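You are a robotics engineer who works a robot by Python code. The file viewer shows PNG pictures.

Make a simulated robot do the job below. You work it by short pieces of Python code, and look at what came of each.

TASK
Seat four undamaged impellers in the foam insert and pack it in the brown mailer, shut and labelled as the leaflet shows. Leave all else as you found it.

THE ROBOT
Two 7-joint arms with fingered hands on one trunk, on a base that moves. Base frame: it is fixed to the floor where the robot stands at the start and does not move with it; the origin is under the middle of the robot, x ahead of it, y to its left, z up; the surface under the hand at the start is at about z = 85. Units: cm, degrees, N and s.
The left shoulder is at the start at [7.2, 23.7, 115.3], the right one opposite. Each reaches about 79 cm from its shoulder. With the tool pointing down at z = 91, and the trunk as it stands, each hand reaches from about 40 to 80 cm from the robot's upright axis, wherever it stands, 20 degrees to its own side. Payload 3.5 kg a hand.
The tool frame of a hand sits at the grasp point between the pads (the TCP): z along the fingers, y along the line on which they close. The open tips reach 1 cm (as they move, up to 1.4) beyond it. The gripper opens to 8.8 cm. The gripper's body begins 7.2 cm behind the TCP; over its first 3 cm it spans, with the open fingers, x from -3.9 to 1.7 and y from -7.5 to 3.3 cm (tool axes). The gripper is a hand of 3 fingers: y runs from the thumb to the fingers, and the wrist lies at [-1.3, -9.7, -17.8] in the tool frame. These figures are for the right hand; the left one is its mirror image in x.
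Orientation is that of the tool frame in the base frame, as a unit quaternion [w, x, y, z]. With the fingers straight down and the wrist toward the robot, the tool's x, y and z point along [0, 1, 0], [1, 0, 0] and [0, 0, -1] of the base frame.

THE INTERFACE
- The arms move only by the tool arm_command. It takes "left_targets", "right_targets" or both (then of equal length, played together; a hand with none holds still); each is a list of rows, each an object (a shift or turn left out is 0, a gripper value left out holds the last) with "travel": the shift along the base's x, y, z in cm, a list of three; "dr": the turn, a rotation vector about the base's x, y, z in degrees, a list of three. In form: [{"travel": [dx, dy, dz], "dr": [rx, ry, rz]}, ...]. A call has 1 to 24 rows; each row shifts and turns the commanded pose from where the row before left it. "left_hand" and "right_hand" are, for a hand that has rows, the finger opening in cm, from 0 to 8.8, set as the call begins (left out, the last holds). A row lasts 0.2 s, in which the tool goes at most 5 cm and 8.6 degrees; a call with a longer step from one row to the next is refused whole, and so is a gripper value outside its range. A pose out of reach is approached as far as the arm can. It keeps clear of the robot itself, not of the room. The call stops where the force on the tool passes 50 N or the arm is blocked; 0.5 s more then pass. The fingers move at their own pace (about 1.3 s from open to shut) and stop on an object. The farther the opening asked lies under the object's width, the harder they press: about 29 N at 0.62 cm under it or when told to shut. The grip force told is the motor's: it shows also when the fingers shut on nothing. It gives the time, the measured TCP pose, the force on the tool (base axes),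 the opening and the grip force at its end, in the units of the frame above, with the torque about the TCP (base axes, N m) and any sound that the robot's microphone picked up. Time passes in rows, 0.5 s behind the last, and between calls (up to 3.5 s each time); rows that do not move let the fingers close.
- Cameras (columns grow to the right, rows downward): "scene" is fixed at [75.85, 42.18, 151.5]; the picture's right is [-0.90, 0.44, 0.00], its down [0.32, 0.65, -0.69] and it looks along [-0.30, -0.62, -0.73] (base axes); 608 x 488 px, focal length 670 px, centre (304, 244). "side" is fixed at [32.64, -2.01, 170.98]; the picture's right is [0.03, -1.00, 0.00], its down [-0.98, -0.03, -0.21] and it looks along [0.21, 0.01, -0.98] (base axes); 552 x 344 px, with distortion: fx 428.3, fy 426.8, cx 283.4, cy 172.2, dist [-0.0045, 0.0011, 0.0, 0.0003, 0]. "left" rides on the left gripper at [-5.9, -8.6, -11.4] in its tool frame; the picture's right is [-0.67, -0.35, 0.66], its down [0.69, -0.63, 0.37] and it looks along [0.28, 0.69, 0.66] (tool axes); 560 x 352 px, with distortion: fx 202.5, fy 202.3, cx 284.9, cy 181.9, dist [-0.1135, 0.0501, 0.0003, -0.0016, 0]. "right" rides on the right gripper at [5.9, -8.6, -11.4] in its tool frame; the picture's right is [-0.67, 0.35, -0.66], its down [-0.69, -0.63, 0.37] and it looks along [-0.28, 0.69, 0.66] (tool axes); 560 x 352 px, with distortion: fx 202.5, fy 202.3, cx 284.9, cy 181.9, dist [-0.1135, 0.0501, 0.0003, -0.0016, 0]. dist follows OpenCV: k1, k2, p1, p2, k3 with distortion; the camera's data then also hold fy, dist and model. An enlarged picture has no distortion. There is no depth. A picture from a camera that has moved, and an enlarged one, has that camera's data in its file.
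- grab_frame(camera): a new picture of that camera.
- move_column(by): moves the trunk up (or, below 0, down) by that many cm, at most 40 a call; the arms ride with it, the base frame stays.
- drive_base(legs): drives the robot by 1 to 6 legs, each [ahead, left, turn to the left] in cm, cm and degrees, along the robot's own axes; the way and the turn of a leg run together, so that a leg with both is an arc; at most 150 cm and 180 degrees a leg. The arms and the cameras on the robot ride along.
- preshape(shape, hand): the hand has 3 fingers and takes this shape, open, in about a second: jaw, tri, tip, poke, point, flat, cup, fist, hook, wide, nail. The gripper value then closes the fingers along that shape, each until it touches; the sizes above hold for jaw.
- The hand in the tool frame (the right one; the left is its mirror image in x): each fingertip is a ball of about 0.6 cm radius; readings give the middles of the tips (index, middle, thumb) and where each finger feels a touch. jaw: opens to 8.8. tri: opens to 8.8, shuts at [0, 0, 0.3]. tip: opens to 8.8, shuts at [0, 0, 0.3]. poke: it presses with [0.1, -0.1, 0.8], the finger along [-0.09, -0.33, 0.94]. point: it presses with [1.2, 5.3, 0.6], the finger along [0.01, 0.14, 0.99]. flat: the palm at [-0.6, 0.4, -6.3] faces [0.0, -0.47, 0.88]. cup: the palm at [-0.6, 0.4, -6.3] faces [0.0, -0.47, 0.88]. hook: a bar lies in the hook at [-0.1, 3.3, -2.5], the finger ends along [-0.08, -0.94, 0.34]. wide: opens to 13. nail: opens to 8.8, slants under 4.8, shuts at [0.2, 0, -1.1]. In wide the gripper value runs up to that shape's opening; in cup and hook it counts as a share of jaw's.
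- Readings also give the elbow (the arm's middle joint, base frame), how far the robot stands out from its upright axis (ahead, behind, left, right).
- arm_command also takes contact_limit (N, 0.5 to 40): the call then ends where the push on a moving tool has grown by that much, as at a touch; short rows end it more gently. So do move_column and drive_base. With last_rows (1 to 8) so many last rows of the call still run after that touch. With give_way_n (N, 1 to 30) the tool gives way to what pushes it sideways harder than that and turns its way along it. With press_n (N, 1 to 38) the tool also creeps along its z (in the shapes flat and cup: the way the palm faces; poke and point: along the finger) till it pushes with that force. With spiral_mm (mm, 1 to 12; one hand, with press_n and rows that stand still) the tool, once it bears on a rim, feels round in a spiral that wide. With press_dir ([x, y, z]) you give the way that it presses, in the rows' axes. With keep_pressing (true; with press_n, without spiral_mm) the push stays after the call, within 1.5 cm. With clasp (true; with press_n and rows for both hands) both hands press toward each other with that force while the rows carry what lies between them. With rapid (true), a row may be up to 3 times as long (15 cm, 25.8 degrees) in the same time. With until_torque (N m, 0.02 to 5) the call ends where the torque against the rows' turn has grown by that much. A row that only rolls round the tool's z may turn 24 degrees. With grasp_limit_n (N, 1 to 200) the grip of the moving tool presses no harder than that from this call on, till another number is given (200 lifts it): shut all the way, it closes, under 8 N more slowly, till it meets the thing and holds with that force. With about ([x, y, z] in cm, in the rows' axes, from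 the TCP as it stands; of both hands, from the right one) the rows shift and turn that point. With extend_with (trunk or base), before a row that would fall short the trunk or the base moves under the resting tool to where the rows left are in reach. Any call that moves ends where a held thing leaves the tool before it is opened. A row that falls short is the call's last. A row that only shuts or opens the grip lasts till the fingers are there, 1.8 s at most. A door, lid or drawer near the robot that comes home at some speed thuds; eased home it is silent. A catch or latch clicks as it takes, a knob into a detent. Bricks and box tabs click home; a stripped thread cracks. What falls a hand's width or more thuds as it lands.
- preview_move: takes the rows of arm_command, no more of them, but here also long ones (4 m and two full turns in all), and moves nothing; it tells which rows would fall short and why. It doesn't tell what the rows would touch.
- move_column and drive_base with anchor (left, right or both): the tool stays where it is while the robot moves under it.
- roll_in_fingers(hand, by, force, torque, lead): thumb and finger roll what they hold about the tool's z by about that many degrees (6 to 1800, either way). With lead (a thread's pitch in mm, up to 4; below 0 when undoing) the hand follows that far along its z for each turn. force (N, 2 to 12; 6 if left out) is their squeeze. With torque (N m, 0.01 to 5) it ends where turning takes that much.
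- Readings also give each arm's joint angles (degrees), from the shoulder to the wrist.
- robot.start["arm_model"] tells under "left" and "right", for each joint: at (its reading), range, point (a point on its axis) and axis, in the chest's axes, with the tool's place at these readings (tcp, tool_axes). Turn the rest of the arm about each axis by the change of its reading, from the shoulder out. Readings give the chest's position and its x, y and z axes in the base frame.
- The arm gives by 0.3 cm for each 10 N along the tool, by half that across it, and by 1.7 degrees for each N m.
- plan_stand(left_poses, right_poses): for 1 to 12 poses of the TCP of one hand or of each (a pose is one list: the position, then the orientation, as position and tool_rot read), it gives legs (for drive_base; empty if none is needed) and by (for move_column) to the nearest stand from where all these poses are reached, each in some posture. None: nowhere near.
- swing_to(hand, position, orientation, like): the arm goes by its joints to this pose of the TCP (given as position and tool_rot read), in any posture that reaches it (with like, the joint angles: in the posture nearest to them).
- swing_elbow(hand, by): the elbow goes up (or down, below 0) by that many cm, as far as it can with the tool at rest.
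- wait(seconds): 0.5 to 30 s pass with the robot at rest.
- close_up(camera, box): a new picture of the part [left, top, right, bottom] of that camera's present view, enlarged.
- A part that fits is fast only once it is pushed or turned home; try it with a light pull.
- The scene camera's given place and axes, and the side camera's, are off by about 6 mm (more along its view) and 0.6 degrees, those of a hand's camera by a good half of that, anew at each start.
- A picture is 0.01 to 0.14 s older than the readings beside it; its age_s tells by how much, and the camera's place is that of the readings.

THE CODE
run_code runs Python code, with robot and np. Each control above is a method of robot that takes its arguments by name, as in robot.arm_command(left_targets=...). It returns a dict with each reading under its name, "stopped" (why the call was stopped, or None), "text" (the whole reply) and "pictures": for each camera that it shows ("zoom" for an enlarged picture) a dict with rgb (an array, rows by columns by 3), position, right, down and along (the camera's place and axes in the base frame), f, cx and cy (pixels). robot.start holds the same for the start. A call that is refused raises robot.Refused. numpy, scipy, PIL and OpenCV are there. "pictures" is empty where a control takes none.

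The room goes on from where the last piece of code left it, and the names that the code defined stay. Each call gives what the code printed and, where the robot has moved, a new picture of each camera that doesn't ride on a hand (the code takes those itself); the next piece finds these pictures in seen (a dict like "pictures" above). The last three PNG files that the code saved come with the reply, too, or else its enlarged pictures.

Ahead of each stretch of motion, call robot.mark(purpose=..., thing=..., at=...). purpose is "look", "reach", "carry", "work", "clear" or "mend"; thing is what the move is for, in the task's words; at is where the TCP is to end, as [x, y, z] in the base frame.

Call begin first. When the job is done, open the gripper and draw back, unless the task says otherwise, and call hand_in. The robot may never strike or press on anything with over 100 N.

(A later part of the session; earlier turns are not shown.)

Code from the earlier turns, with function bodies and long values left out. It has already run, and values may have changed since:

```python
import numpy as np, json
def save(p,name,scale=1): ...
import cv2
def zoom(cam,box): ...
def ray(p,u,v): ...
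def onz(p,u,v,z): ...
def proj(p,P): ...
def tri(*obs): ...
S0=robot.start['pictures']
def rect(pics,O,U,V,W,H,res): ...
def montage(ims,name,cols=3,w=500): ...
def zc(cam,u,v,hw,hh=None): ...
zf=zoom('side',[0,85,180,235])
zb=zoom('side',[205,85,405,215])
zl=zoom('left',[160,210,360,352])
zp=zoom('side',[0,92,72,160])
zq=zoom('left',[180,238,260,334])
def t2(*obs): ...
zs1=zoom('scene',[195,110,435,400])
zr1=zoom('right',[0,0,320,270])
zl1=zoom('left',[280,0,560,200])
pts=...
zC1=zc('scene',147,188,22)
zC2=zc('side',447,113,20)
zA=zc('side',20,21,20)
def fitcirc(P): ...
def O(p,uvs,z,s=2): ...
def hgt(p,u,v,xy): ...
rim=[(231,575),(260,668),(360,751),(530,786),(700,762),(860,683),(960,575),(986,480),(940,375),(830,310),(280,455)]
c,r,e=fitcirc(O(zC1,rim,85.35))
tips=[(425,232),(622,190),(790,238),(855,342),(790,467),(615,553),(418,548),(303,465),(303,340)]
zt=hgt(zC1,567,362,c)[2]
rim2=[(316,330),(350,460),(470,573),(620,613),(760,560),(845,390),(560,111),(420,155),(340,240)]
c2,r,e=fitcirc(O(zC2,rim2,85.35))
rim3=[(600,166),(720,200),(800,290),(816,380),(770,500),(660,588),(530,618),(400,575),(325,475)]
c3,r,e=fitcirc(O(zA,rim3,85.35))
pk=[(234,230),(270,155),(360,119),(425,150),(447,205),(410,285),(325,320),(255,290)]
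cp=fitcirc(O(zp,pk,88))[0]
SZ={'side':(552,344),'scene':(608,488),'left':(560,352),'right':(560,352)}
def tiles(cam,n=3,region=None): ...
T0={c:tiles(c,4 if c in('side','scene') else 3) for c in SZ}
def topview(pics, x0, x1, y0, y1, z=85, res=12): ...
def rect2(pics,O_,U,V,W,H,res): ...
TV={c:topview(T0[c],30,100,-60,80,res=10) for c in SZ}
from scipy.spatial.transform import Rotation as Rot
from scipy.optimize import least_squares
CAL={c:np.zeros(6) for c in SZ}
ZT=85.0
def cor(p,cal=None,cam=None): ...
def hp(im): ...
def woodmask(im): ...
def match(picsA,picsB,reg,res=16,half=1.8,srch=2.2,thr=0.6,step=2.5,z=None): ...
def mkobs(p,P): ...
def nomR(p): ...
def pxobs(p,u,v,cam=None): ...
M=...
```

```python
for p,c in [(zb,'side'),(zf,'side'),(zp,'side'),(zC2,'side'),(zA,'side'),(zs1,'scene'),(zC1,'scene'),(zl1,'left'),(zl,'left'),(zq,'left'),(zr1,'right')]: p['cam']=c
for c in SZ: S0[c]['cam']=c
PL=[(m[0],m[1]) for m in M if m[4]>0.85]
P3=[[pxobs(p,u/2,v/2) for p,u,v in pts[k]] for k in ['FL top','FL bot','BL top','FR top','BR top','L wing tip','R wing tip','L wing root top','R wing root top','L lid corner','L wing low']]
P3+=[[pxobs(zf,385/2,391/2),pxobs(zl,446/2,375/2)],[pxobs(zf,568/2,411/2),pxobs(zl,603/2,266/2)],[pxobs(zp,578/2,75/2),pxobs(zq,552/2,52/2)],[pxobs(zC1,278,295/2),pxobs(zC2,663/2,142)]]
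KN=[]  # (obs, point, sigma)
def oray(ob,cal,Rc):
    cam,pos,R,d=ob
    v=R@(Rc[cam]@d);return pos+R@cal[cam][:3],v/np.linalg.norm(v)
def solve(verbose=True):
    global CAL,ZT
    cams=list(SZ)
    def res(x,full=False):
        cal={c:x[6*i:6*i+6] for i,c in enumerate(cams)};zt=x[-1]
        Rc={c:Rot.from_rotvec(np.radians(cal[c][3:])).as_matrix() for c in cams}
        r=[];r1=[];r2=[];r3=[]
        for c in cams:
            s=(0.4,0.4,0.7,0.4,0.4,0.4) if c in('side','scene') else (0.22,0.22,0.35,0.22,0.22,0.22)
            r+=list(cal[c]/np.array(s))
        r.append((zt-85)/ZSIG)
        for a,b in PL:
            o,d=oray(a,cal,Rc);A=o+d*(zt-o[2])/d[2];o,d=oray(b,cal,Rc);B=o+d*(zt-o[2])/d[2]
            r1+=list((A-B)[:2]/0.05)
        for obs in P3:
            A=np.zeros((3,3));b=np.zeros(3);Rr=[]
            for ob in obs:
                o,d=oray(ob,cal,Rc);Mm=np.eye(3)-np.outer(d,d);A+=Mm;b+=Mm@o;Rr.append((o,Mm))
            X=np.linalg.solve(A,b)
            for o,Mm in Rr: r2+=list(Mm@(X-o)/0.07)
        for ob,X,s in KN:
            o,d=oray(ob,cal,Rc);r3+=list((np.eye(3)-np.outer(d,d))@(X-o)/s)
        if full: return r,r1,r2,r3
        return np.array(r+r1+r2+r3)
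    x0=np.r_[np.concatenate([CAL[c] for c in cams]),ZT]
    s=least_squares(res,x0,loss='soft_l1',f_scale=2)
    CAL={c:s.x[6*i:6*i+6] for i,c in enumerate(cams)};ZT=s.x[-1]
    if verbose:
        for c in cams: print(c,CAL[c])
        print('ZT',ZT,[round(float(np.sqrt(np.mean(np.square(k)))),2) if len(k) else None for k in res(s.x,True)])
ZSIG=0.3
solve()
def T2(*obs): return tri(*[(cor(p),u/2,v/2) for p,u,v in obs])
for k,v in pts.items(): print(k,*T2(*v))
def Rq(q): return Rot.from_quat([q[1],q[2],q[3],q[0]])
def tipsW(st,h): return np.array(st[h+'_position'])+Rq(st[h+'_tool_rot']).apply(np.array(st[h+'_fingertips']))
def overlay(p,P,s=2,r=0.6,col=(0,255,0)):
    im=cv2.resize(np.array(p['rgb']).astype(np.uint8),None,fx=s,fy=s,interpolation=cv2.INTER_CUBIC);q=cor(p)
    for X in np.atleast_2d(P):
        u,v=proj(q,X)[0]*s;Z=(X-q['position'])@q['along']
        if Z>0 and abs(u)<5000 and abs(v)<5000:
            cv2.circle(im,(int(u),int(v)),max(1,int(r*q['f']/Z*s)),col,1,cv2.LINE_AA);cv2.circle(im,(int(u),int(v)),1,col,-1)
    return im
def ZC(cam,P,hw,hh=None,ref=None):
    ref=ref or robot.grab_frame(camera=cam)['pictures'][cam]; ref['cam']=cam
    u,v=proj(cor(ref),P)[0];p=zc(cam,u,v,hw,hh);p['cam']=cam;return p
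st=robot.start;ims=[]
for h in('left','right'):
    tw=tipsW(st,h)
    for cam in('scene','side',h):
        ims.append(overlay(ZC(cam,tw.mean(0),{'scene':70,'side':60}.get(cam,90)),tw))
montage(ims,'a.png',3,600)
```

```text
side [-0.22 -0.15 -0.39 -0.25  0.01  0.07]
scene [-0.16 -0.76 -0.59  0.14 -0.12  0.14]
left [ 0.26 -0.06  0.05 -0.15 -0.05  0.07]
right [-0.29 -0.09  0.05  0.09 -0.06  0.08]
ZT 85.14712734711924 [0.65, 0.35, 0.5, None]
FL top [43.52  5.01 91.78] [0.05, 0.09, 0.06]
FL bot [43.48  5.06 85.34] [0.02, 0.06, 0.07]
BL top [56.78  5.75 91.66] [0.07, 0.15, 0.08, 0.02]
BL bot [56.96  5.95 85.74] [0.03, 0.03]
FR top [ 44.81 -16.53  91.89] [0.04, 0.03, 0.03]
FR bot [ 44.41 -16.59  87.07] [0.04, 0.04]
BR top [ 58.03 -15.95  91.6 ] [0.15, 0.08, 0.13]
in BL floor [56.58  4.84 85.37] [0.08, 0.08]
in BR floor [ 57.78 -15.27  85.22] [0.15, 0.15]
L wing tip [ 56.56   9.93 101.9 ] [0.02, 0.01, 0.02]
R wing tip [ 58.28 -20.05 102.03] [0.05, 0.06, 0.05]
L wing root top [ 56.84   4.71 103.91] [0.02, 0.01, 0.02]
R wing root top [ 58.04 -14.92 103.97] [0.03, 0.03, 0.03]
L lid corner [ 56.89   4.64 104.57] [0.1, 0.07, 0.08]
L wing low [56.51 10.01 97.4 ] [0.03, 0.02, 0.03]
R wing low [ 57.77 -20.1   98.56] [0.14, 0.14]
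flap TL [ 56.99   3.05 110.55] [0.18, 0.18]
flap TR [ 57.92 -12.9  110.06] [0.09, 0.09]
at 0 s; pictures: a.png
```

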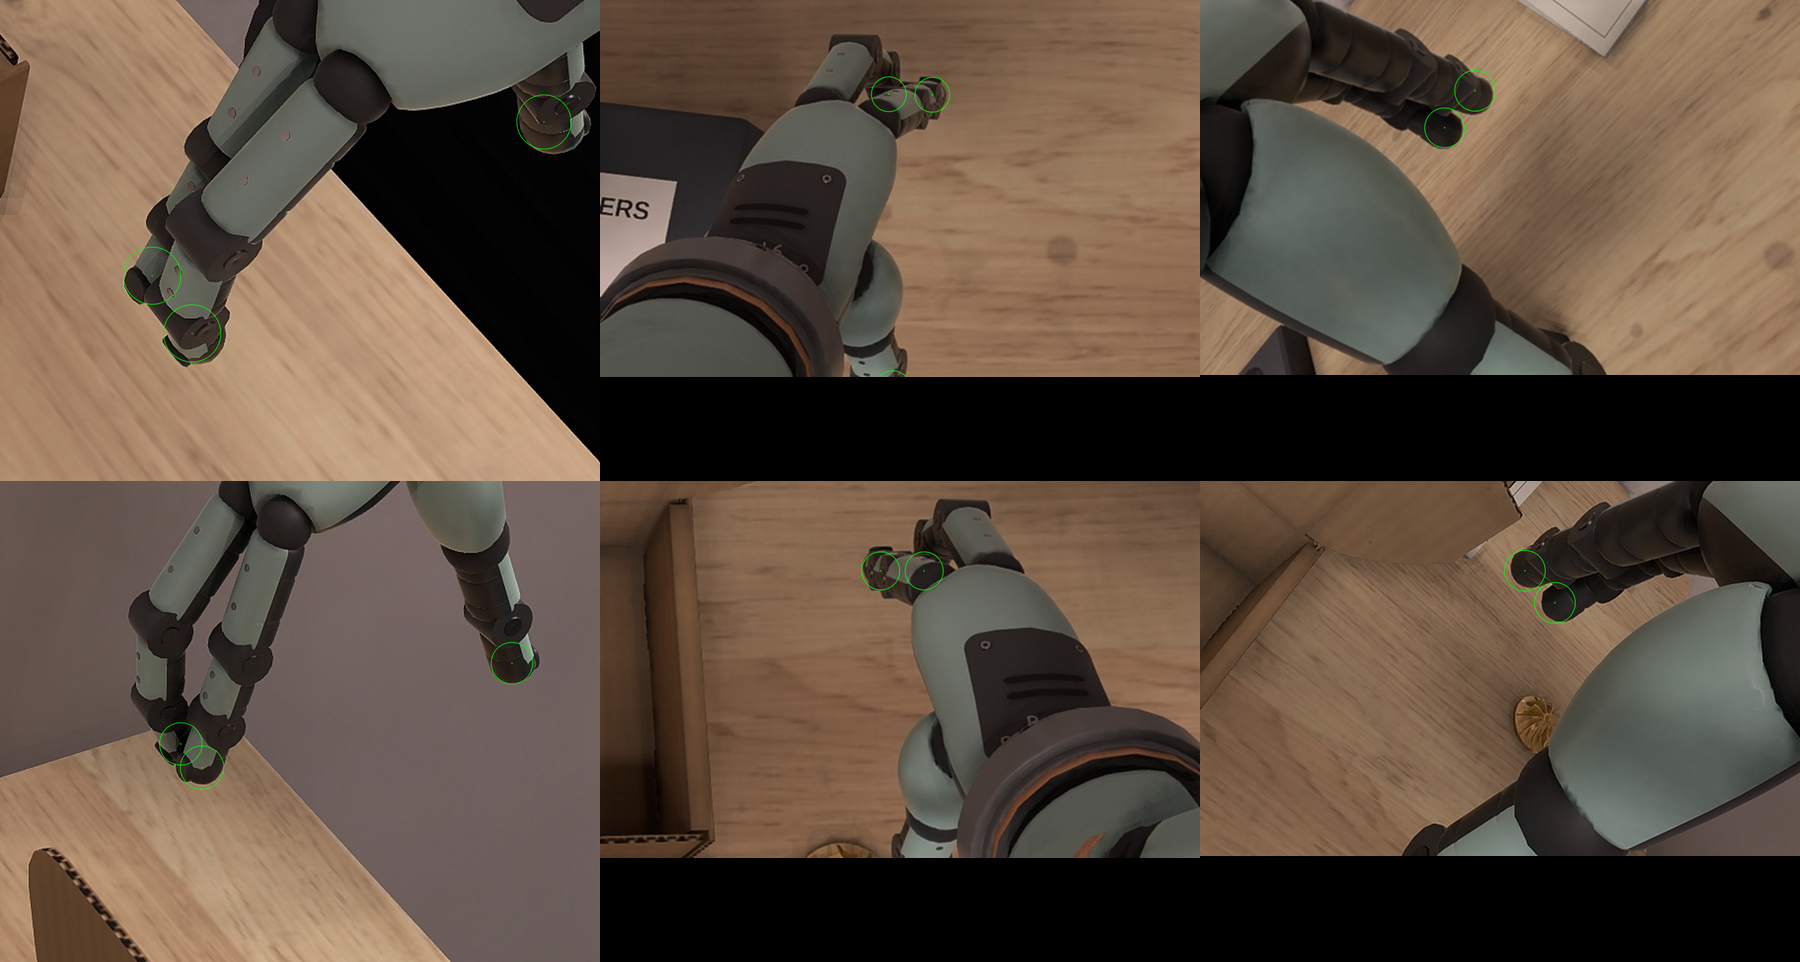

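```python
def OC(p,uvs,z,s=2): return [onz(cor(p),u/s,v/s,z) for u,v in uvs]
zr=ZT+0.32
print('C',fitcirc(OC(zC1,rim,zr)),fitcirc(OC(zC2,rim2,zr)),T2((zC1,556,295),(zC2,663,284)))
print('A',fitcirc(OC(zA,rim3,zr)))
print('foam',T2((zp,578,75),(zq,552,52)),T2((zp,560,589),(zq,612,343)),OC(zp,[(629,111),(612,614)],ZT))
print('pockets',T2((zf,154,132),(zl,315,272)),T2((zf,149,243),(zl,331,370)))
print('label',T2((zf,385,391),(zl,446,375)),T2((zf,568,411),(zl,603,266)))
zE1=zc('side',390,209,20);zE1['cam']='side';zE2=zc('right',195,283,30);zE2['cam']='right';zB=zc('side',15,200,20);zB['cam']='side'
save(zE2,'a.png',2);save(zB,'b.png',2)
FV=[topview([cor(p) for p in T0['left']],50,68,42,66,z=88.15,res=36),topview([cor(p) for p in T0['side']],50,68,42,66,z=88.15,res=36)]
save(np.hstack(FV),'c.png')
```

```text
C (array([ 64.52, -35.74]), np.float64(2.015), array([-0.  ,  0.  ,  0.03,  0.02, -0.  , -0.04, -0.02,  0.01,  0.03,
        0.01, -0.03])) (array([ 64.54, -35.77]), np.float64(2.017), array([ 0.02, -0.01, -0.04,  0.02,  0.01, -0.01,  0.  , -0.02,  0.01])) (array([ 64.51, -35.73,  87.17]), [0.01, 0.01])
A (array([83.43, 57.94]), np.float64(2.001), array([ 0.02, -0.01, -0.01,  0.  ,  0.01, -0.  ,  0.01, -0.01, -0.  ]))
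foam (array([64.83, 46.66, 87.04]), [0.03, 0.03]) (array([53.87, 45.36, 87.3 ]), [0.01, 0.01]) [array([64.8 , 46.54, 85.15]), array([53.9 , 45.44, 85.15])]
pockets (array([61.43, 50.82, 87.46]), [0.02, 0.02]) (array([56.29, 50.3 , 87.41]), [0.0, 0.0])
label (array([48.81, 36.49, 92.59]), [0.0, 0.0]) (array([48.12, 28.98, 92.54]), [0.07, 0.07])
at 0 s; pictures: a.png, b.png, c.png
```

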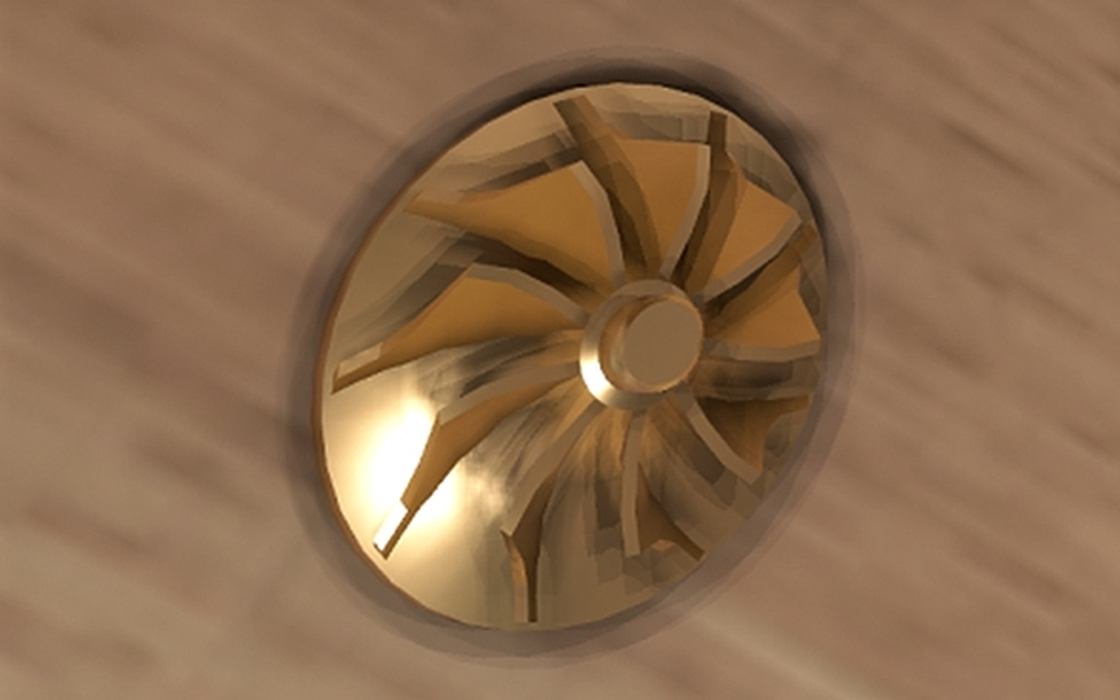

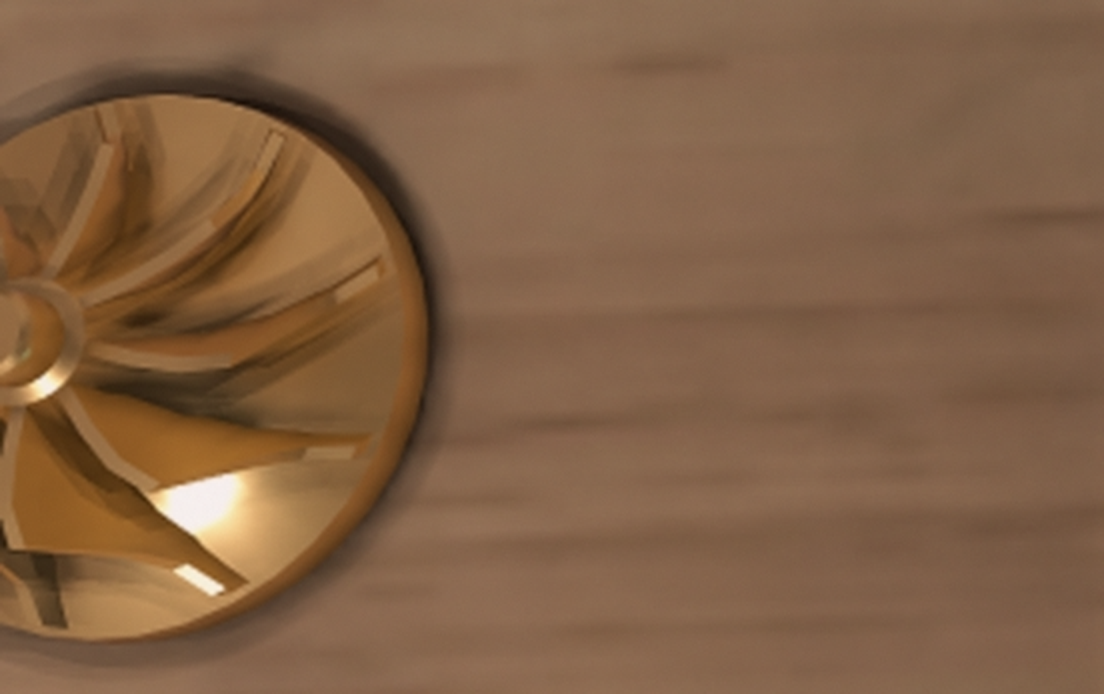

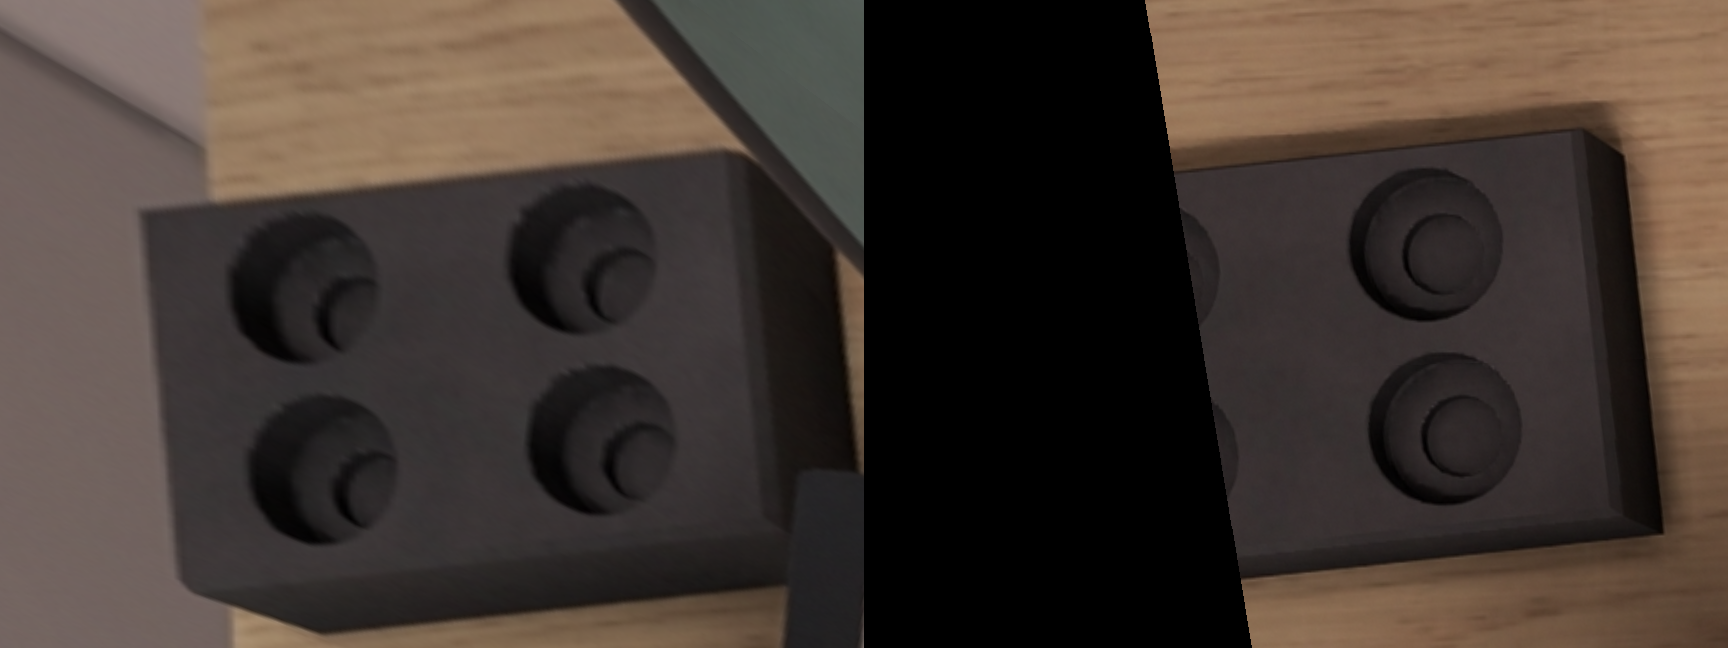

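```python
from scipy.interpolate import CubicSpline, PchipInterpolator
from scipy.spatial.transform import Slerp
rimE=[(322,400),(345,280),(430,165),(540,95),(620,83),(720,108),(800,190),(828,300),(790,450),(690,570),(540,629),(440,610),(360,535)]
print('E',fitcirc(OC(zE2,rimE,zr)))
print('B',fitcirc(OC(zB,[(20,130),(160,95),(290,130),(380,225),(407,340),(370,475),(280,575),(170,628),(60,636)],zr)))
R0=Rot.from_matrix(np.array([[0,1,0],[1,0,0],[0,0,-1.]]).T)
def RZ(a): return Rot.from_euler('z',a,degrees=True)
def RX(a): return Rot.from_euler('x',a,degrees=True)
def RY(a): return Rot.from_euler('y',a,degrees=True)
def ori(yaw=0,pitch=0,roll=0): return RZ(yaw)*RY(-pitch)*RX(roll)*R0   # pitch>0: fingers point forward
def quat(R): x,y,z,w=R.as_quat(); return [w,x,y,z]
ST=dict(robot.start); LOG=[]
def upd(r):
    global ST
    ST={**ST,**{k:v for k,v in r.items() if k not in('pictures',)}}; LOG.append({k:v for k,v in r.items() if k!='pictures'}); return r
def pose(h): return np.array(ST[h+'_position'],float),Rq(ST[h+'_tool_rot'])
CMD={h:pose(h) for h in('left','right')}
def sync(hs=('left','right')):
    for h in hs: CMD[h]=pose(h)
def show(r,hs=('left','right')):
    print('t',r.get('time'),'stopped:',r.get('stopped'))
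    for h in hs:
        p,R=pose(h);e=(R*CMD[h][1].inv()).as_rotvec(degrees=True)
        print(' ',h,p,'err',p-CMD[h][0],e,'F',ST[h+'_wrist_force'],'T',ST[h+'_ft_torque'],'open',ST[h+'_opening'],'grip',ST[h+'_grip_force'])
    for l in r['text'].split('\n'):
        if not any(l.startswith(k) for k in ['time','left_pos','right_pos','left_tool','right_tool','left_wrist_force:','right_wrist_force:','left_ft','right_ft','left_open','right_open','left_grip','right_grip','left_shape','right_shape','trunk travel','stands out','chest axes']+[o+'_' for o in('left','right') if o not in hs]): print('   ',l)
def curve(start,wps,N=200):
    P=[start[0]]+[np.array(w[0],float) for w in wps];Rs=[start[1]]
    for w in wps: Rs.append(w[1] if len(w)>1 and w[1] is not None else Rs[-1])
    d=[max(np.linalg.norm(P[i+1]-P[i]),(Rs[i+1]*Rs[i].inv()).magnitude()*180/np.pi*5/8.6,1e-3) for i in range(len(wps))]
    s=np.r_[0,np.cumsum(d)]
    f=PchipInterpolator(s,np.array(P));g=Slerp(s,Rot.concatenate(Rs))
    return f,g,s[-1]
def ease(n):
    t=np.arange(n+1)/n
    if n<4: return t
    a=min(0.3,2.0/n);v=1/(1-a)
    return np.where(t<a,0.5*v*t*t/a,np.where(t>1-a,1-0.5*v*(1-t)**2/a,v*(t-a/2)))
def mkrows(start,wps,n,es=True):
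    f,g,L=curve(start,wps);s=np.clip((ease(n) if es else np.arange(n+1)/n)*L,0,L);P=f(s);R=g(s)
    rows=[{'travel':[float(x) for x in P[i+1]-P[i]],'dr':[float(x) for x in (R[i+1]*R[i].inv()).as_rotvec(degrees=True)]} for i in range(n)]
    return rows,(P[-1],R[n]),P,R
def plan(L=None,R=None,n=None,v=4.2,es=True):
    W={h:w for h,w in(('left',L),('right',R)) if w}
    for k in ([n] if n else range(1,80)):
        out={h:mkrows(CMD[h],w,k,es) for h,w in W.items()}
        if n or all(np.linalg.norm(r['travel'])<=v and np.linalg.norm(r['dr'])<=min(8.4,v*2) for o in out.values() for r in o[0]): return out
def prev(L=None,R=None,**k):
    out=plan(L,R,**k);r=robot.preview_move(**{h+'_targets':o[0] for h,o in out.items()});print(len(list(out.values())[0][0]),'rows:',r['text']);return out
def go(L=None,R=None,n=None,v=4.2,es=True,hold=0,quiet=False,**kw):
    out=plan(L,R,n,v,es);z=[{'travel':[0,0,0]}]*hold
    r=upd(robot.arm_command(**{h+'_targets':o[0]+z for h,o in out.items()},**kw))
    for h,o in out.items(): CMD[h]=o[1]
    if not quiet: show(r,list(out))
    if r['stopped'] or any(k in kw for k in('press_n','give_way_n','extend_with')): sync(list(out))
    return r
def grip(left=None,right=None,n=1,quiet=False,**kw):
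    a={}
    for h,v in(('left',left),('right',right)):
        if v is not None: a[h+'_targets']=[{'travel':[0,0,0]}]*n;a[h+'_hand']=v
    r=upd(robot.arm_command(**a,**kw))
    if not quiet: show(r,[h for h in('left','right') if h+'_hand' in a])
    return r
IE=np.array([43.8,-23.3]);IC=np.array([64.53,-35.75]);IA=np.array([83.43,57.94]);IB=np.array([43.6,54.6])
for yaw in(-30,-50,-70):
    prev(L=[([42,-5,101],ori(yaw*.6)),([43.8,-23.3,92],ori(yaw)),([43.8,-23.3,87],ori(yaw))],R=[([60,-33,100],ori(0)),([64.5,-35.7,92],ori(0)),([64.5,-35.7,87],ori(0))])
def PP(p,R): return [float(x) for x in list(p)+quat(R)]
print(robot.plan_stand(left_poses=[PP([83.4,57.9,87],ori(-20)),PP([55.5,58,88.6],ori(-35)),PP([60.6,58.6,88.6],ori(-35))],right_poses=[PP([43.6,54.6,87],ori(45)),PP([56.3,50.3,88.6],ori(35)),PP([61.4,50.8,88.6],ori(35))])['text'])
print(robot.plan_stand(left_poses=[PP([83.4,57.9,87],ori(-10)),PP([55.5,58,88.6],ori(-35)),PP([43.6,54.6,87],ori(-30))],right_poses=[PP([56.3,50.3,88.6],ori(35)),PP([61.4,50.8,88.6],ori(35))])['text'])
```

```text
E (array([ 43.56, -23.13]), np.float64(2.022), array([-0.01,  0.03,  0.  ,  0.01, -0.01, -0.02, -0.01,  0.01,  0.01,
        0.01,  0.01, -0.01, -0.03]))
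B (array([43.5 , 55.02]), np.float64(2.025), array([ 0.02, -0.  , -0.02, -0.01,  0.01,  0.02,  0.01, -0.01, -0.01]))
17 rows: every row is in reach
left fingertips at the last pose, as now bent (base frame): [[47.7, -26.1, 86.9], [48.4, -24.9, 86.8], [39.3, -20.7, 87.0]]
right fingertips at the last pose, as now bent (base frame): [[69.3, -35.1, 87.0], [69.4, -36.5, 86.9], [59.4, -35.6, 87.1]]
17 rows: every row is in reach
left fingertips at the last pose, as now bent (base frame): [[46.4, -27.2, 86.9], [47.6, -26.4, 86.8], [40.5, -19.3, 87.0]]
right fingertips at the last pose, as now bent (base frame): [[69.3, -35.1, 87.0], [69.4, -36.5, 86.9], [59.4, -35.6, 87.1]]
17 rows: every row is in reach
left fingertips at the last pose, as now bent (base frame): [[44.9, -28.0, 86.9], [46.2, -27.6, 86.8], [42.0, -18.5, 87.0]]
right fingertips at the last pose, as now bent (base frame): [[69.3, -35.1, 87.0], [69.4, -36.5, 86.9], [59.4, -35.6, 87.1]]
legs: [[7.5, 52.5, 0.0], [0.0, 0.0, -15.0]]
by: -10.0
legs: [[7.5, 52.5, 0.0], [0.0, 0.0, -15.0]]
by: 0.0
at 0 s; pictures: scene, side
```

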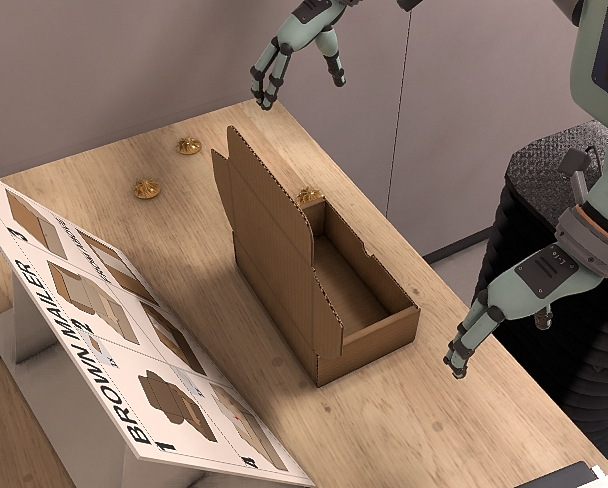

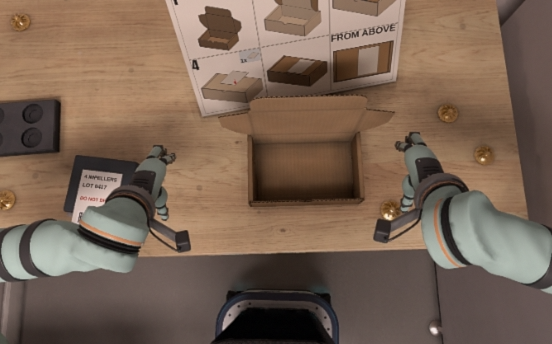

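```python
IE=np.array([43.56,-23.13]);IB=np.array([43.5,55.02])
def tcp_for(h,xy,z,R,off=None):
    off=np.array([-0.15 if h=='right' else 0.15,0,0]) if off is None else off
    return np.array([xy[0],xy[1],z])-R.apply(off)
oL=ori(-35);oR=ori(10)
pL=tcp_for('left',IE,90.0,oL);pR=tcp_for('right',IC,90.0,oR)
robot.mark(purpose='reach',thing='two undamaged impellers',at=[float(pR[0]),float(pR[1]),87.0])
r=go(L=[([43,-4,100.5],ori(-18)),([43.4,-20.5,96.5],ori(-33)),(pL,oL)],R=[([56,-31.5,101],ori(5)),(pR+[-0.8,0.3,4],oR),(pR,oR)],left_hand=5.0,right_hand=5.0)
def cams(*cs):
    out={}
    for c in cs:
        p=robot.grab_frame(camera=c)['pictures'][c];p['cam']=c;out[c]=p
    return out
def ring(c,z,r,n=24): return np.array([[c[0]+r*np.cos(a),c[1]+r*np.sin(a),z] for a in np.arange(n)*2*np.pi/n])
def draw(p,dots=(),balls=(),lines=(),s=2):
    im=overlay(p,balls,s) if len(balls) else cv2.resize(np.array(p['rgb']).astype(np.uint8),None,fx=s,fy=s,interpolation=cv2.INTER_CUBIC)
    q=cor(p)
    if len(dots):
        for u,v in proj(q,dots)*s+(s-1)*0: cv2.circle(im,(int(round(u)),int(round(v))),2,(255,0,0),-1)
    for l in lines:
        uv=proj(q,l)*s
        for a,b in zip(uv[:-1],uv[1:]): cv2.line(im,tuple(int(round(x)) for x in a),tuple(int(round(x)) for x in b),(0,255,255),1,cv2.LINE_AA)
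    return im
zl_=ZC('left',[*IE,87.5],70);zr_=ZC('right',[*IC,87.5],70)
save(draw(zl_,np.vstack([ring(IE,zr,2.0),[[*IE,ZT+2.0]]]),tipsW(ST,'left')),'a.png')
save(draw(zr_,np.vstack([ring(IC,zr,2.0),[[*IC,ZT+2.0]]]),tipsW(ST,'right')),'b.png')
```

```text
t 4.3 stopped: None
  left [ 43.34 -23.05  90.22] err [-0.13  0.2   0.22] [-0.05  0.1   0.28] F [-0.5, 0.5, -0.7] T [-0.03, 0.0, -0.01] open 5.18 grip 0.1
  right [ 64.55 -35.6   90.15] err [0.05 0.   0.15] [ 0.09 -0.07 -0.02] F [0.7, -0.7, -0.9] T [-0.01, 0.01, -0.01] open 5.08 grip 0.0
    left_fingertips: [[-0.56, 3.08, 0.37], [0.97, 3.16, 0.34], [-0.02, -3.08, 0.28]]
    left_joint angles: [86.1, -0.7, -70.0, 77.6, 65.7, -87.8, 87.5]
    left_elbow: [34.25, 12.68, 107.52]
    right_fingertips: [[0.51, 3.13, 0.42], [-0.86, 3.14, 0.39], [0.04, -3.22, 0.39]]
    right_joint angles: [92.5, 69.0, -104.4, 74.8, -91.4, 33.0, -170.8]
    right_elbow: [29.09, -44.3, 119.63]
    left joints allow a turn about the tool's z of: [90.0, -40.0]
    right joints allow a turn about the tool's z of: [0.0, 0.0]
    robot x, y, heading: [-0.21, -0.07, 0.0]
    chest position: [1.62, -0.17, 114.75]
at 4 s; pictures: scene, side, a.png, b.png
```

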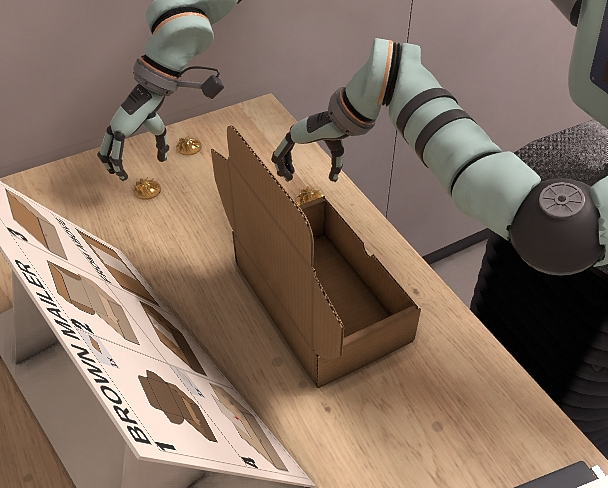

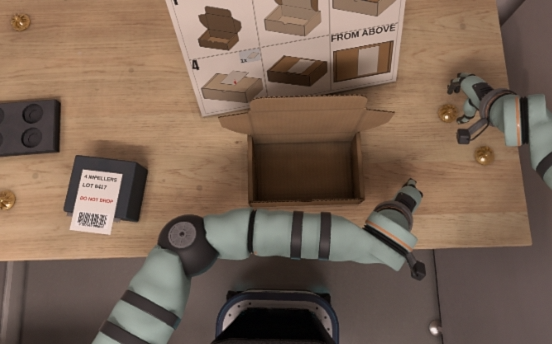

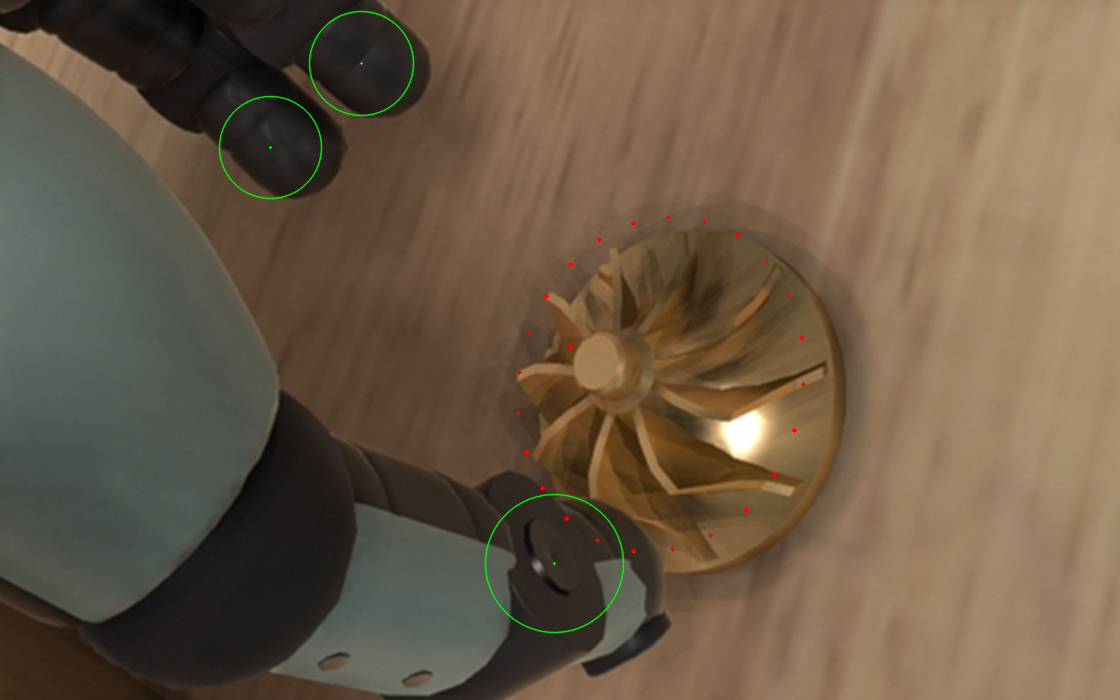

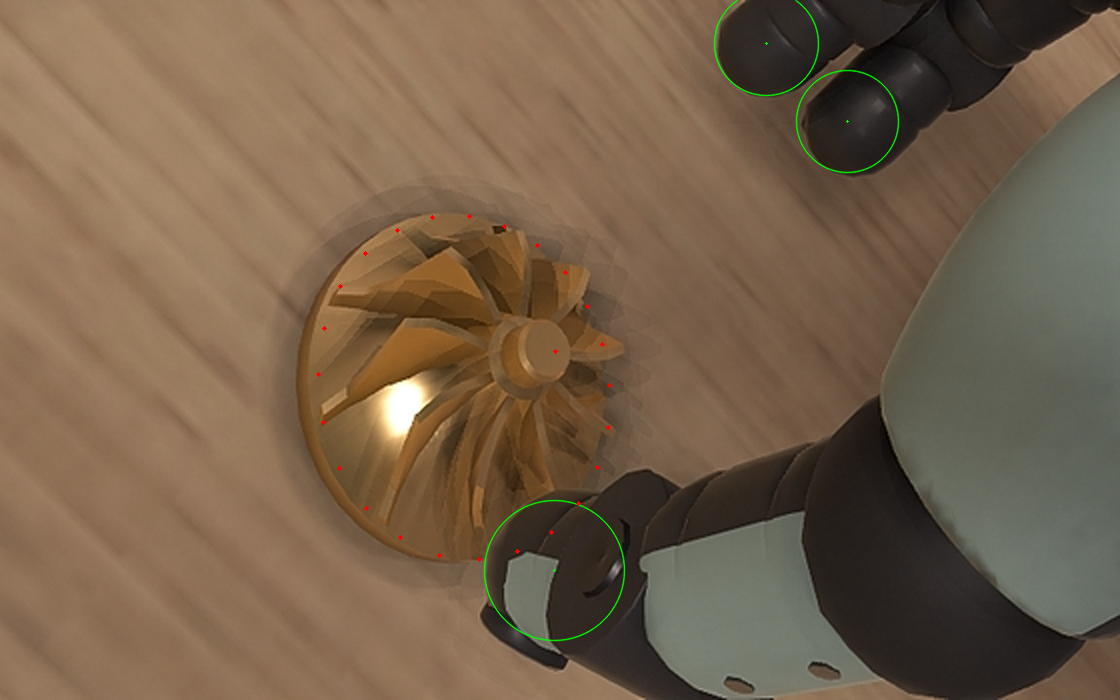

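```python
g=robot.grab_frame(camera='left');print(g.keys());print(g['text'])
def campose_from_tcp(h):
    p,R=pose(h);return p+R.apply([-5.9 if h=='left' else 5.9,-8.6,-11.4])
print(g['pictures']['left']['position'],zl_['position'],campose_from_tcp('left'))
print(zr_['position'],campose_from_tcp('right'))
# fixed nominal camera-in-tool transforms from the start
CT={}
for h in('left','right'):
    p0=np.array(robot.start[h+'_position']);R_=Rq(robot.start[h+'_tool_rot'])
    CT[h]=(R_.inv().apply(S0[h]['position']-p0),R_.inv()*Rot.from_matrix(nomR(S0[h])))
    print(CT[h][0])
def tcp_of(p):
    h=p['cam'];R=Rot.from_matrix(nomR(p))*CT[h][1].inv();return np.array(p['position'])-R.apply(CT[h][0]),R
print(tcp_of(zl_)[0],tcp_of(zr_)[0],CMD['left'][0],CMD['right'][0])
```

```text
dict_keys(['stopped', 'text', 'taken', 'pictures'])
taken
[ 32.68 -22.83 101.57] [ 32.68 -22.83 101.57] [ 32.93 -22.99 101.64]
[ 55.03 -31.25 101.6 ] [ 55.04 -31.3  101.54]
[ -5.61  -8.75 -11.44]
[  5.87  -8.52 -11.6 ]
[ 43.07 -23.22  90.13] [ 64.43 -35.59  90.01] [ 43.47 -23.25  90.  ] [ 64.5 -35.6  90. ]
at 4 s; pictures: none, as the robot has not moved
```

```python
NOM={h:(np.array([-5.9 if h=='left' else 5.9,-8.6,-11.4]),CT[h][1]) for h in('left','right')}
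HC={h:np.zeros(6) for h in NOM}
def intool(p,h=None,c=None):
    h=h or p['cam'];c=HC[h] if c is None else c
    R=(NOM[h][1]*Rot.from_rotvec(np.radians(c[3:]))).as_matrix()
    q=dict(p);q['position']=NOM[h][0]+c[:3];q['right'],q['down'],q['along']=R.T;return q
def inworld(p,tcp=None):
    h=p['cam'];q=intool(p);P,R=tcp or CMD[h]
    q['position']=P+R.apply(q['position'])
    for k in('right','down','along'): q[k]=R.apply(q[k])
    q['cam']='fixed';return q
CAL['fixed']=np.zeros(6)
TO={'left':[(zl_,379,66,ST['left_fingertips'][0]),(zl_,292,147,ST['left_fingertips'][1]),(zl_,596,565,ST['left_fingertips'][2])],
    'right':[(zr_,769,45,ST['right_fingertips'][0]),(zr_,854,124,ST['right_fingertips'][1]),(zr_,552,565,ST['right_fingertips'][2])]}
pri={'left':np.r_[np.array([-5.81,-8.77,-11.26])-NOM['left'][0],CAL['left'][3:]],'right':np.r_[np.array([6.11,-8.53,-11.41])-NOM['right'][0],CAL['right'][3:]]}
def calhand(h):
    def f(c):
        r=list((c-pri[h])/np.array([.15,.15,.15,.2,.2,.2]))
        for p,u,v,X in TO[h]:
            o,d=ray(intool(p,h,c),u/2,v/2);r+=list((np.eye(3)-np.outer(d,d))@(np.array(X)-o)/0.04)
        return r
    s=least_squares(f,HC[h]);HC[h]=s.x;print(h,NOM[h][0]+s.x[:3],s.x[3:],np.round(s.fun[6:]*0.04,2))
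calhand('left');calhand('right')
def fitimp(q,rimuv,hub,x0,s=2):
    # q: picture with world pose; returns base centre xyz
    def f(x):
        r=[np.linalg.norm(onz(q,u/s,v/s,x[2]+0.32)[:2]-x[:2])-2.01 for u,v in rimuv]
        if hub is not None: r+=list(onz(q,hub[0]/s,hub[1]/s,x[2]+2.0)[:2]-x[:2])
        return r
    so=least_squares(f,x0);return so.x,np.round(so.fun,2)
print(fitimp(inworld(zl_),[(700,230),(760,248),(810,300),(835,380),(825,460),(780,535),(700,568)],(598,366),[*IE,85.1]),IE)
print(fitimp(inworld(zr_),[(440,213),(380,228),(330,280),(308,360),(318,440),(360,515),(430,558),(500,226)],(546,348),[*IC,85.1]),IC)
zlab=zoom('side',[45,145,165,245]);zlab['cam']='side';save(zlab,'a.png',2)
```

```text
left [ -5.86  -8.73 -11.26] [-0.07  0.07  0.19] [-0.06  0.    0.03  0.01 -0.01  0.    0.06  0.01 -0.03]
right [  6.15  -8.66 -11.3 ] [ 0.09 -0.22  0.01] [ 0.    0.   -0.    0.04 -0.    0.03 -0.04 -0.01 -0.02]
(array([ 43.59, -23.15,  84.91]), array([ 0.02, -0.  , -0.02, -0.01,  0.01,  0.04, -0.04,  0.  ,  0.01])) [ 43.56 -23.13]
(array([ 64.33, -35.62,  85.06]), array([-0.01,  0.03,  0.01, -0.02, -0.02,  0.01,  0.02, -0.02,  0.01,
        0.01])) [ 64.53 -35.75]
at 4 s; pictures: a.png
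```

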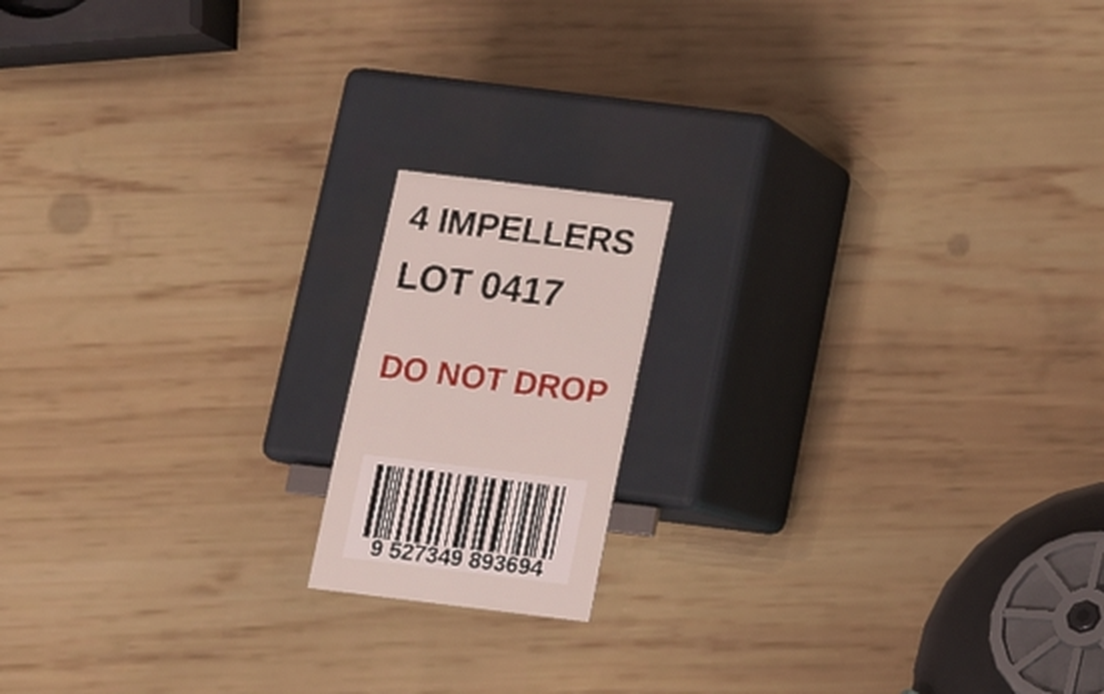

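```python
pL=tcp_for('left',[43.59,-23.15],86.55,oL);pR=tcp_for('right',[64.35,-35.63],86.72,oR)
r=go(L=[(pL,oL)],R=[(pR,oR)],n=4,quiet=True)
r=grip(left=0,right=0,grasp_limit_n=8)
zl_=ZC('left',[*IE,86],70);zr_=ZC('right',[*IC,86],70)
save(zl_,'a.png',2);save(zr_,'b.png',2)
```

```text
t 7.4 stopped: None
  left [ 43.31 -22.97  86.62] err [-0.19  0.3   0.07] [-0.05  0.1  -0.23] F [0.4, 0.3, 1.1] T [0.01, 0.01, -0.03] open 2.23 grip 5.7
  right [ 64.25 -35.51  86.82] err [-0.07 -0.03  0.1 ] [ 0.09 -0.07 -0.02] F [0.4, 0.6, 1.7] T [-0.03, -0.01, 0.01] open 2.2 grip 7.5
    left_mean force: [0.13, 0.01, 0.09]
    left_fingertips: [[-0.56, 1.56, 0.42], [0.93, 1.5, 0.3], [-0.02, -2.16, 0.34]]
    left_touch: [[-0.51, 1.21, 0.45], [0.69, 1.08, 0.27], [-0.03, -1.68, 0.32]]
    left_joint angles: [85.5, -1.1, -75.9, 75.0, 63.0, -80.5, 87.2]
    left_elbow: [34.06, 12.45, 107.13]
    right_mean force: [0.29, 0.03, 0.17]
    right_fingertips: [[0.52, 1.49, 0.41], [-0.91, 1.68, 0.44], [0.05, -1.99, 0.2]]
    right_touch: [[0.48, 1.23, 0.34], [-0.86, 1.33, 0.42], [-0.07, -1.51, 0.29]]
    right_joint angles: [88.7, 66.5, -104.5, 72.9, -92.5, 29.0, -168.1]
    right_elbow: [29.92, -43.98, 117.78]
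    left joints allow a turn about the tool's z of: [80.0, -40.0]
    right joints allow a turn about the tool's z of: [0.0, 0.0]
    robot x, y, heading: [-0.21, -0.07, 0.0]
    chest position: [1.58, -0.2, 114.93]
at 7 s; pictures: scene, side, a.png, b.png
```

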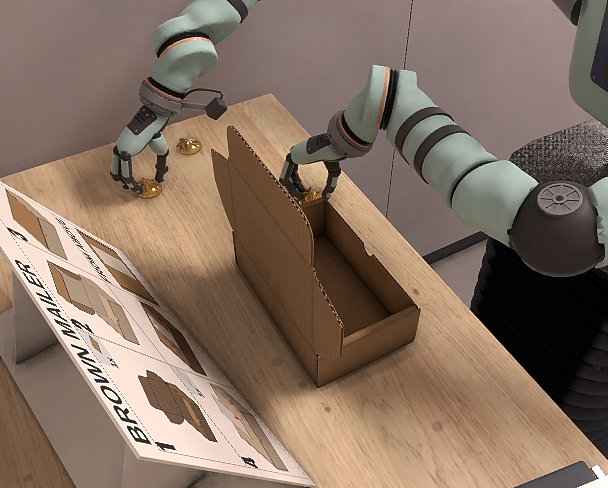

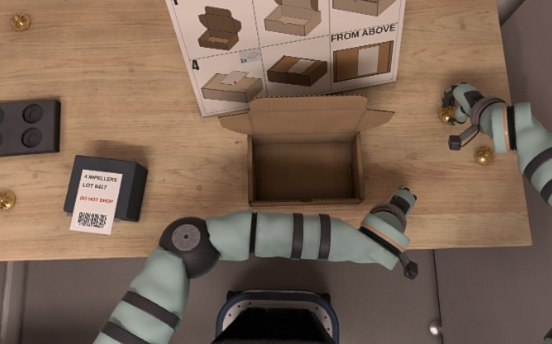

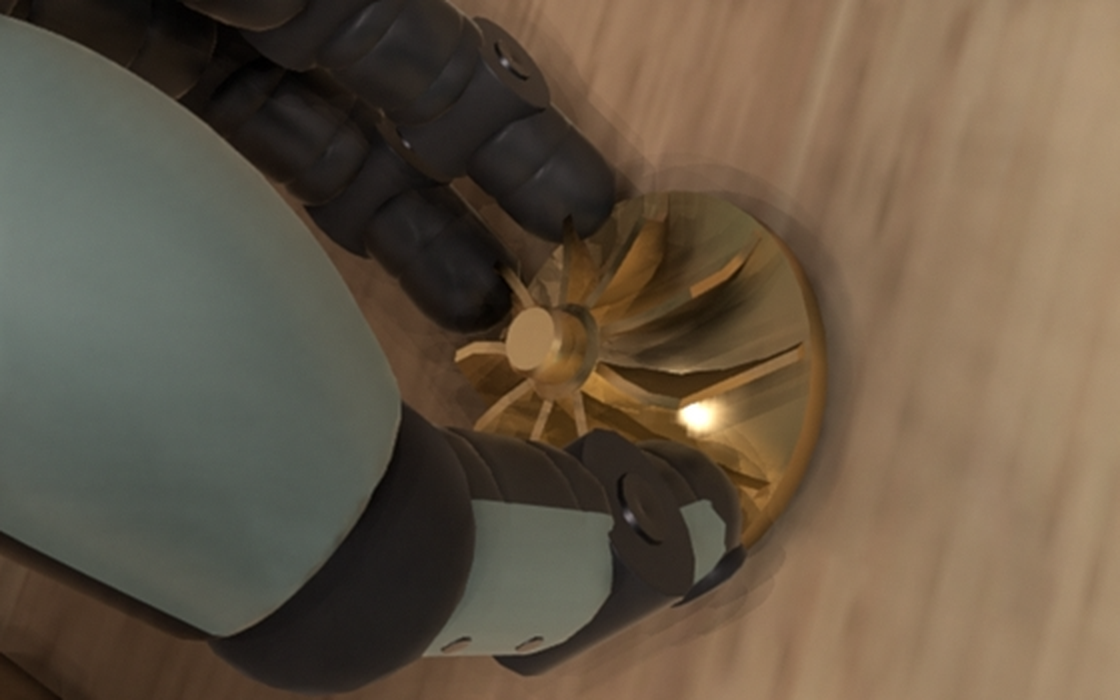

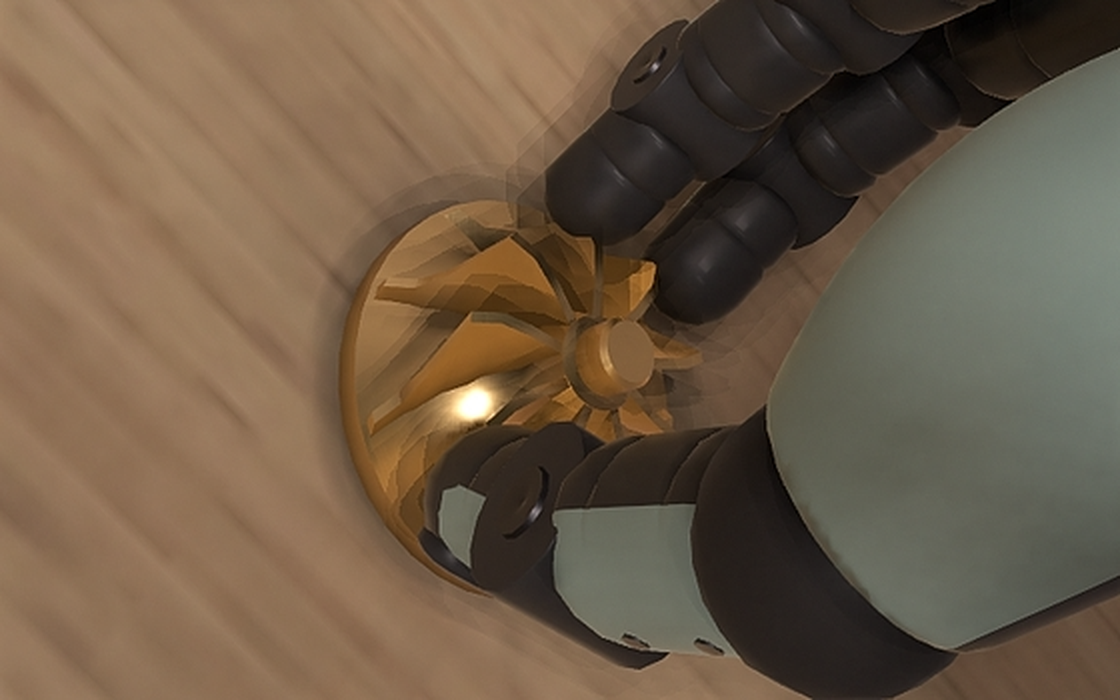

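```python
def base_now(): return np.array(ST['robot x, y, heading'],float)
def virt(wps,b):
    n=base_now();Rr=RZ(n[2]-b[2])
    return [(Rr.apply(np.array(p,float)-[b[0],b[1],0])+[n[0],n[1],0],Rr*R) for p,R in wps]
def prevlong(L=None,R=None,tag=''):
    a={};n=max(len(L or []),len(R or []))
    for h,w in(('left',L),('right',R)):
        if not w: continue
        w=list(w)+[w[-1]]*(n-len(w));p,Q=CMD[h];rows=[]
        for p2,Q2 in w:
            p2=np.array(p2,float);rows.append({'travel':[float(x) for x in p2-p],'dr':[float(x) for x in (Q2*Q.inv()).as_rotvec(degrees=True)]});p,Q=p2,Q2
        a[h+'_targets']=rows
    t=robot.preview_move(**a)['text'];print(tag,'|'.join(l for l in t.split('\n') if 'fingertips at' not in l))
for b in [(2,50,0),(4,50,0),(6,50,0),(3,50,-10),(4,46,0)]:
    Lw=[([53,60,97],ori(-35)),([55.5,58,88.3],ori(-35)),([70,62,94],ori(-20)),([83.4,57.9,86.6],ori(-10)),([70,62,94],ori(-20)),([60.6,58.6,88.3],ori(-35))]
    Rw=[([53,32,100],ori(20)),([53,32,100],ori(20)),([56.3,50.3,92],ori(35)),([56.3,50.3,88.3],ori(35)),([48,48,95],ori(50)),([48,38,99],ori(50))]
    prevlong(virt(Lw,b),virt(Rw,b),str(b))
    Rw=[([53,32,100],ori(20)),([56.3,50.3,92],ori(35)),([43.5,55,92],ori(55)),([43.5,55,86.6],ori(55))]
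    prevlong(virt([Lw[0],Lw[2],Lw[2]],b),virt(Rw,b),'   B by right')
    prevlong(virt([Lw[0],([43.5,55,92],ori(-50)),([43.5,55,86.6],ori(-50))],b),virt([Rw[0]],b),'   B by left')
```

```text
(2, 50, 0) left hand would fall short: row 4, 5 (row 4: the arm is stretched; short by 8.1 cm and 5.0 degrees; another posture of the arm reaches the last pose; with extend_with the robot looks for a place from which the rows are in reach)
   B by right every row is in reach
   B by left every row is in reach
(4, 50, 0) left hand would fall short: row 4, 5 (row 4: the arm is stretched; short by 5.9 cm and 3.0 degrees; another posture of the arm reaches the last pose; with extend_with the robot looks for a place from which the rows are in reach)
   B by right every row is in reach
   B by left every row is in reach
(6, 50, 0) left hand would fall short: row 4 (row 4: the arm is stretched; short by 3.9 cm and 2.0 degrees; another posture of the arm reaches the last pose; with extend_with the robot looks for a place from which the rows are in reach)
   B by right every row is in reach
   B by left every row is in reach
(3, 50, -10) left hand would fall short: row 4 (row 4: the arm is stretched; short by 2.5 cm and 2.0 degrees; another posture of the arm reaches the last pose; with extend_with the robot looks for a place from which the rows are in reach)
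   B by right every row is in reach
   B by left every row is in reach
(4, 46, 0) left hand would fall short: row 4, 5 (row 4: the arm is stretched; short by 5.3 cm and 3.0 degrees; another posture of the arm reaches the last pose; with extend_with the robot looks for a place from which the rows are in reach)
   B by right every row is in reach
   B by left every row is in reach
at 7 s; pictures: scene, side
```

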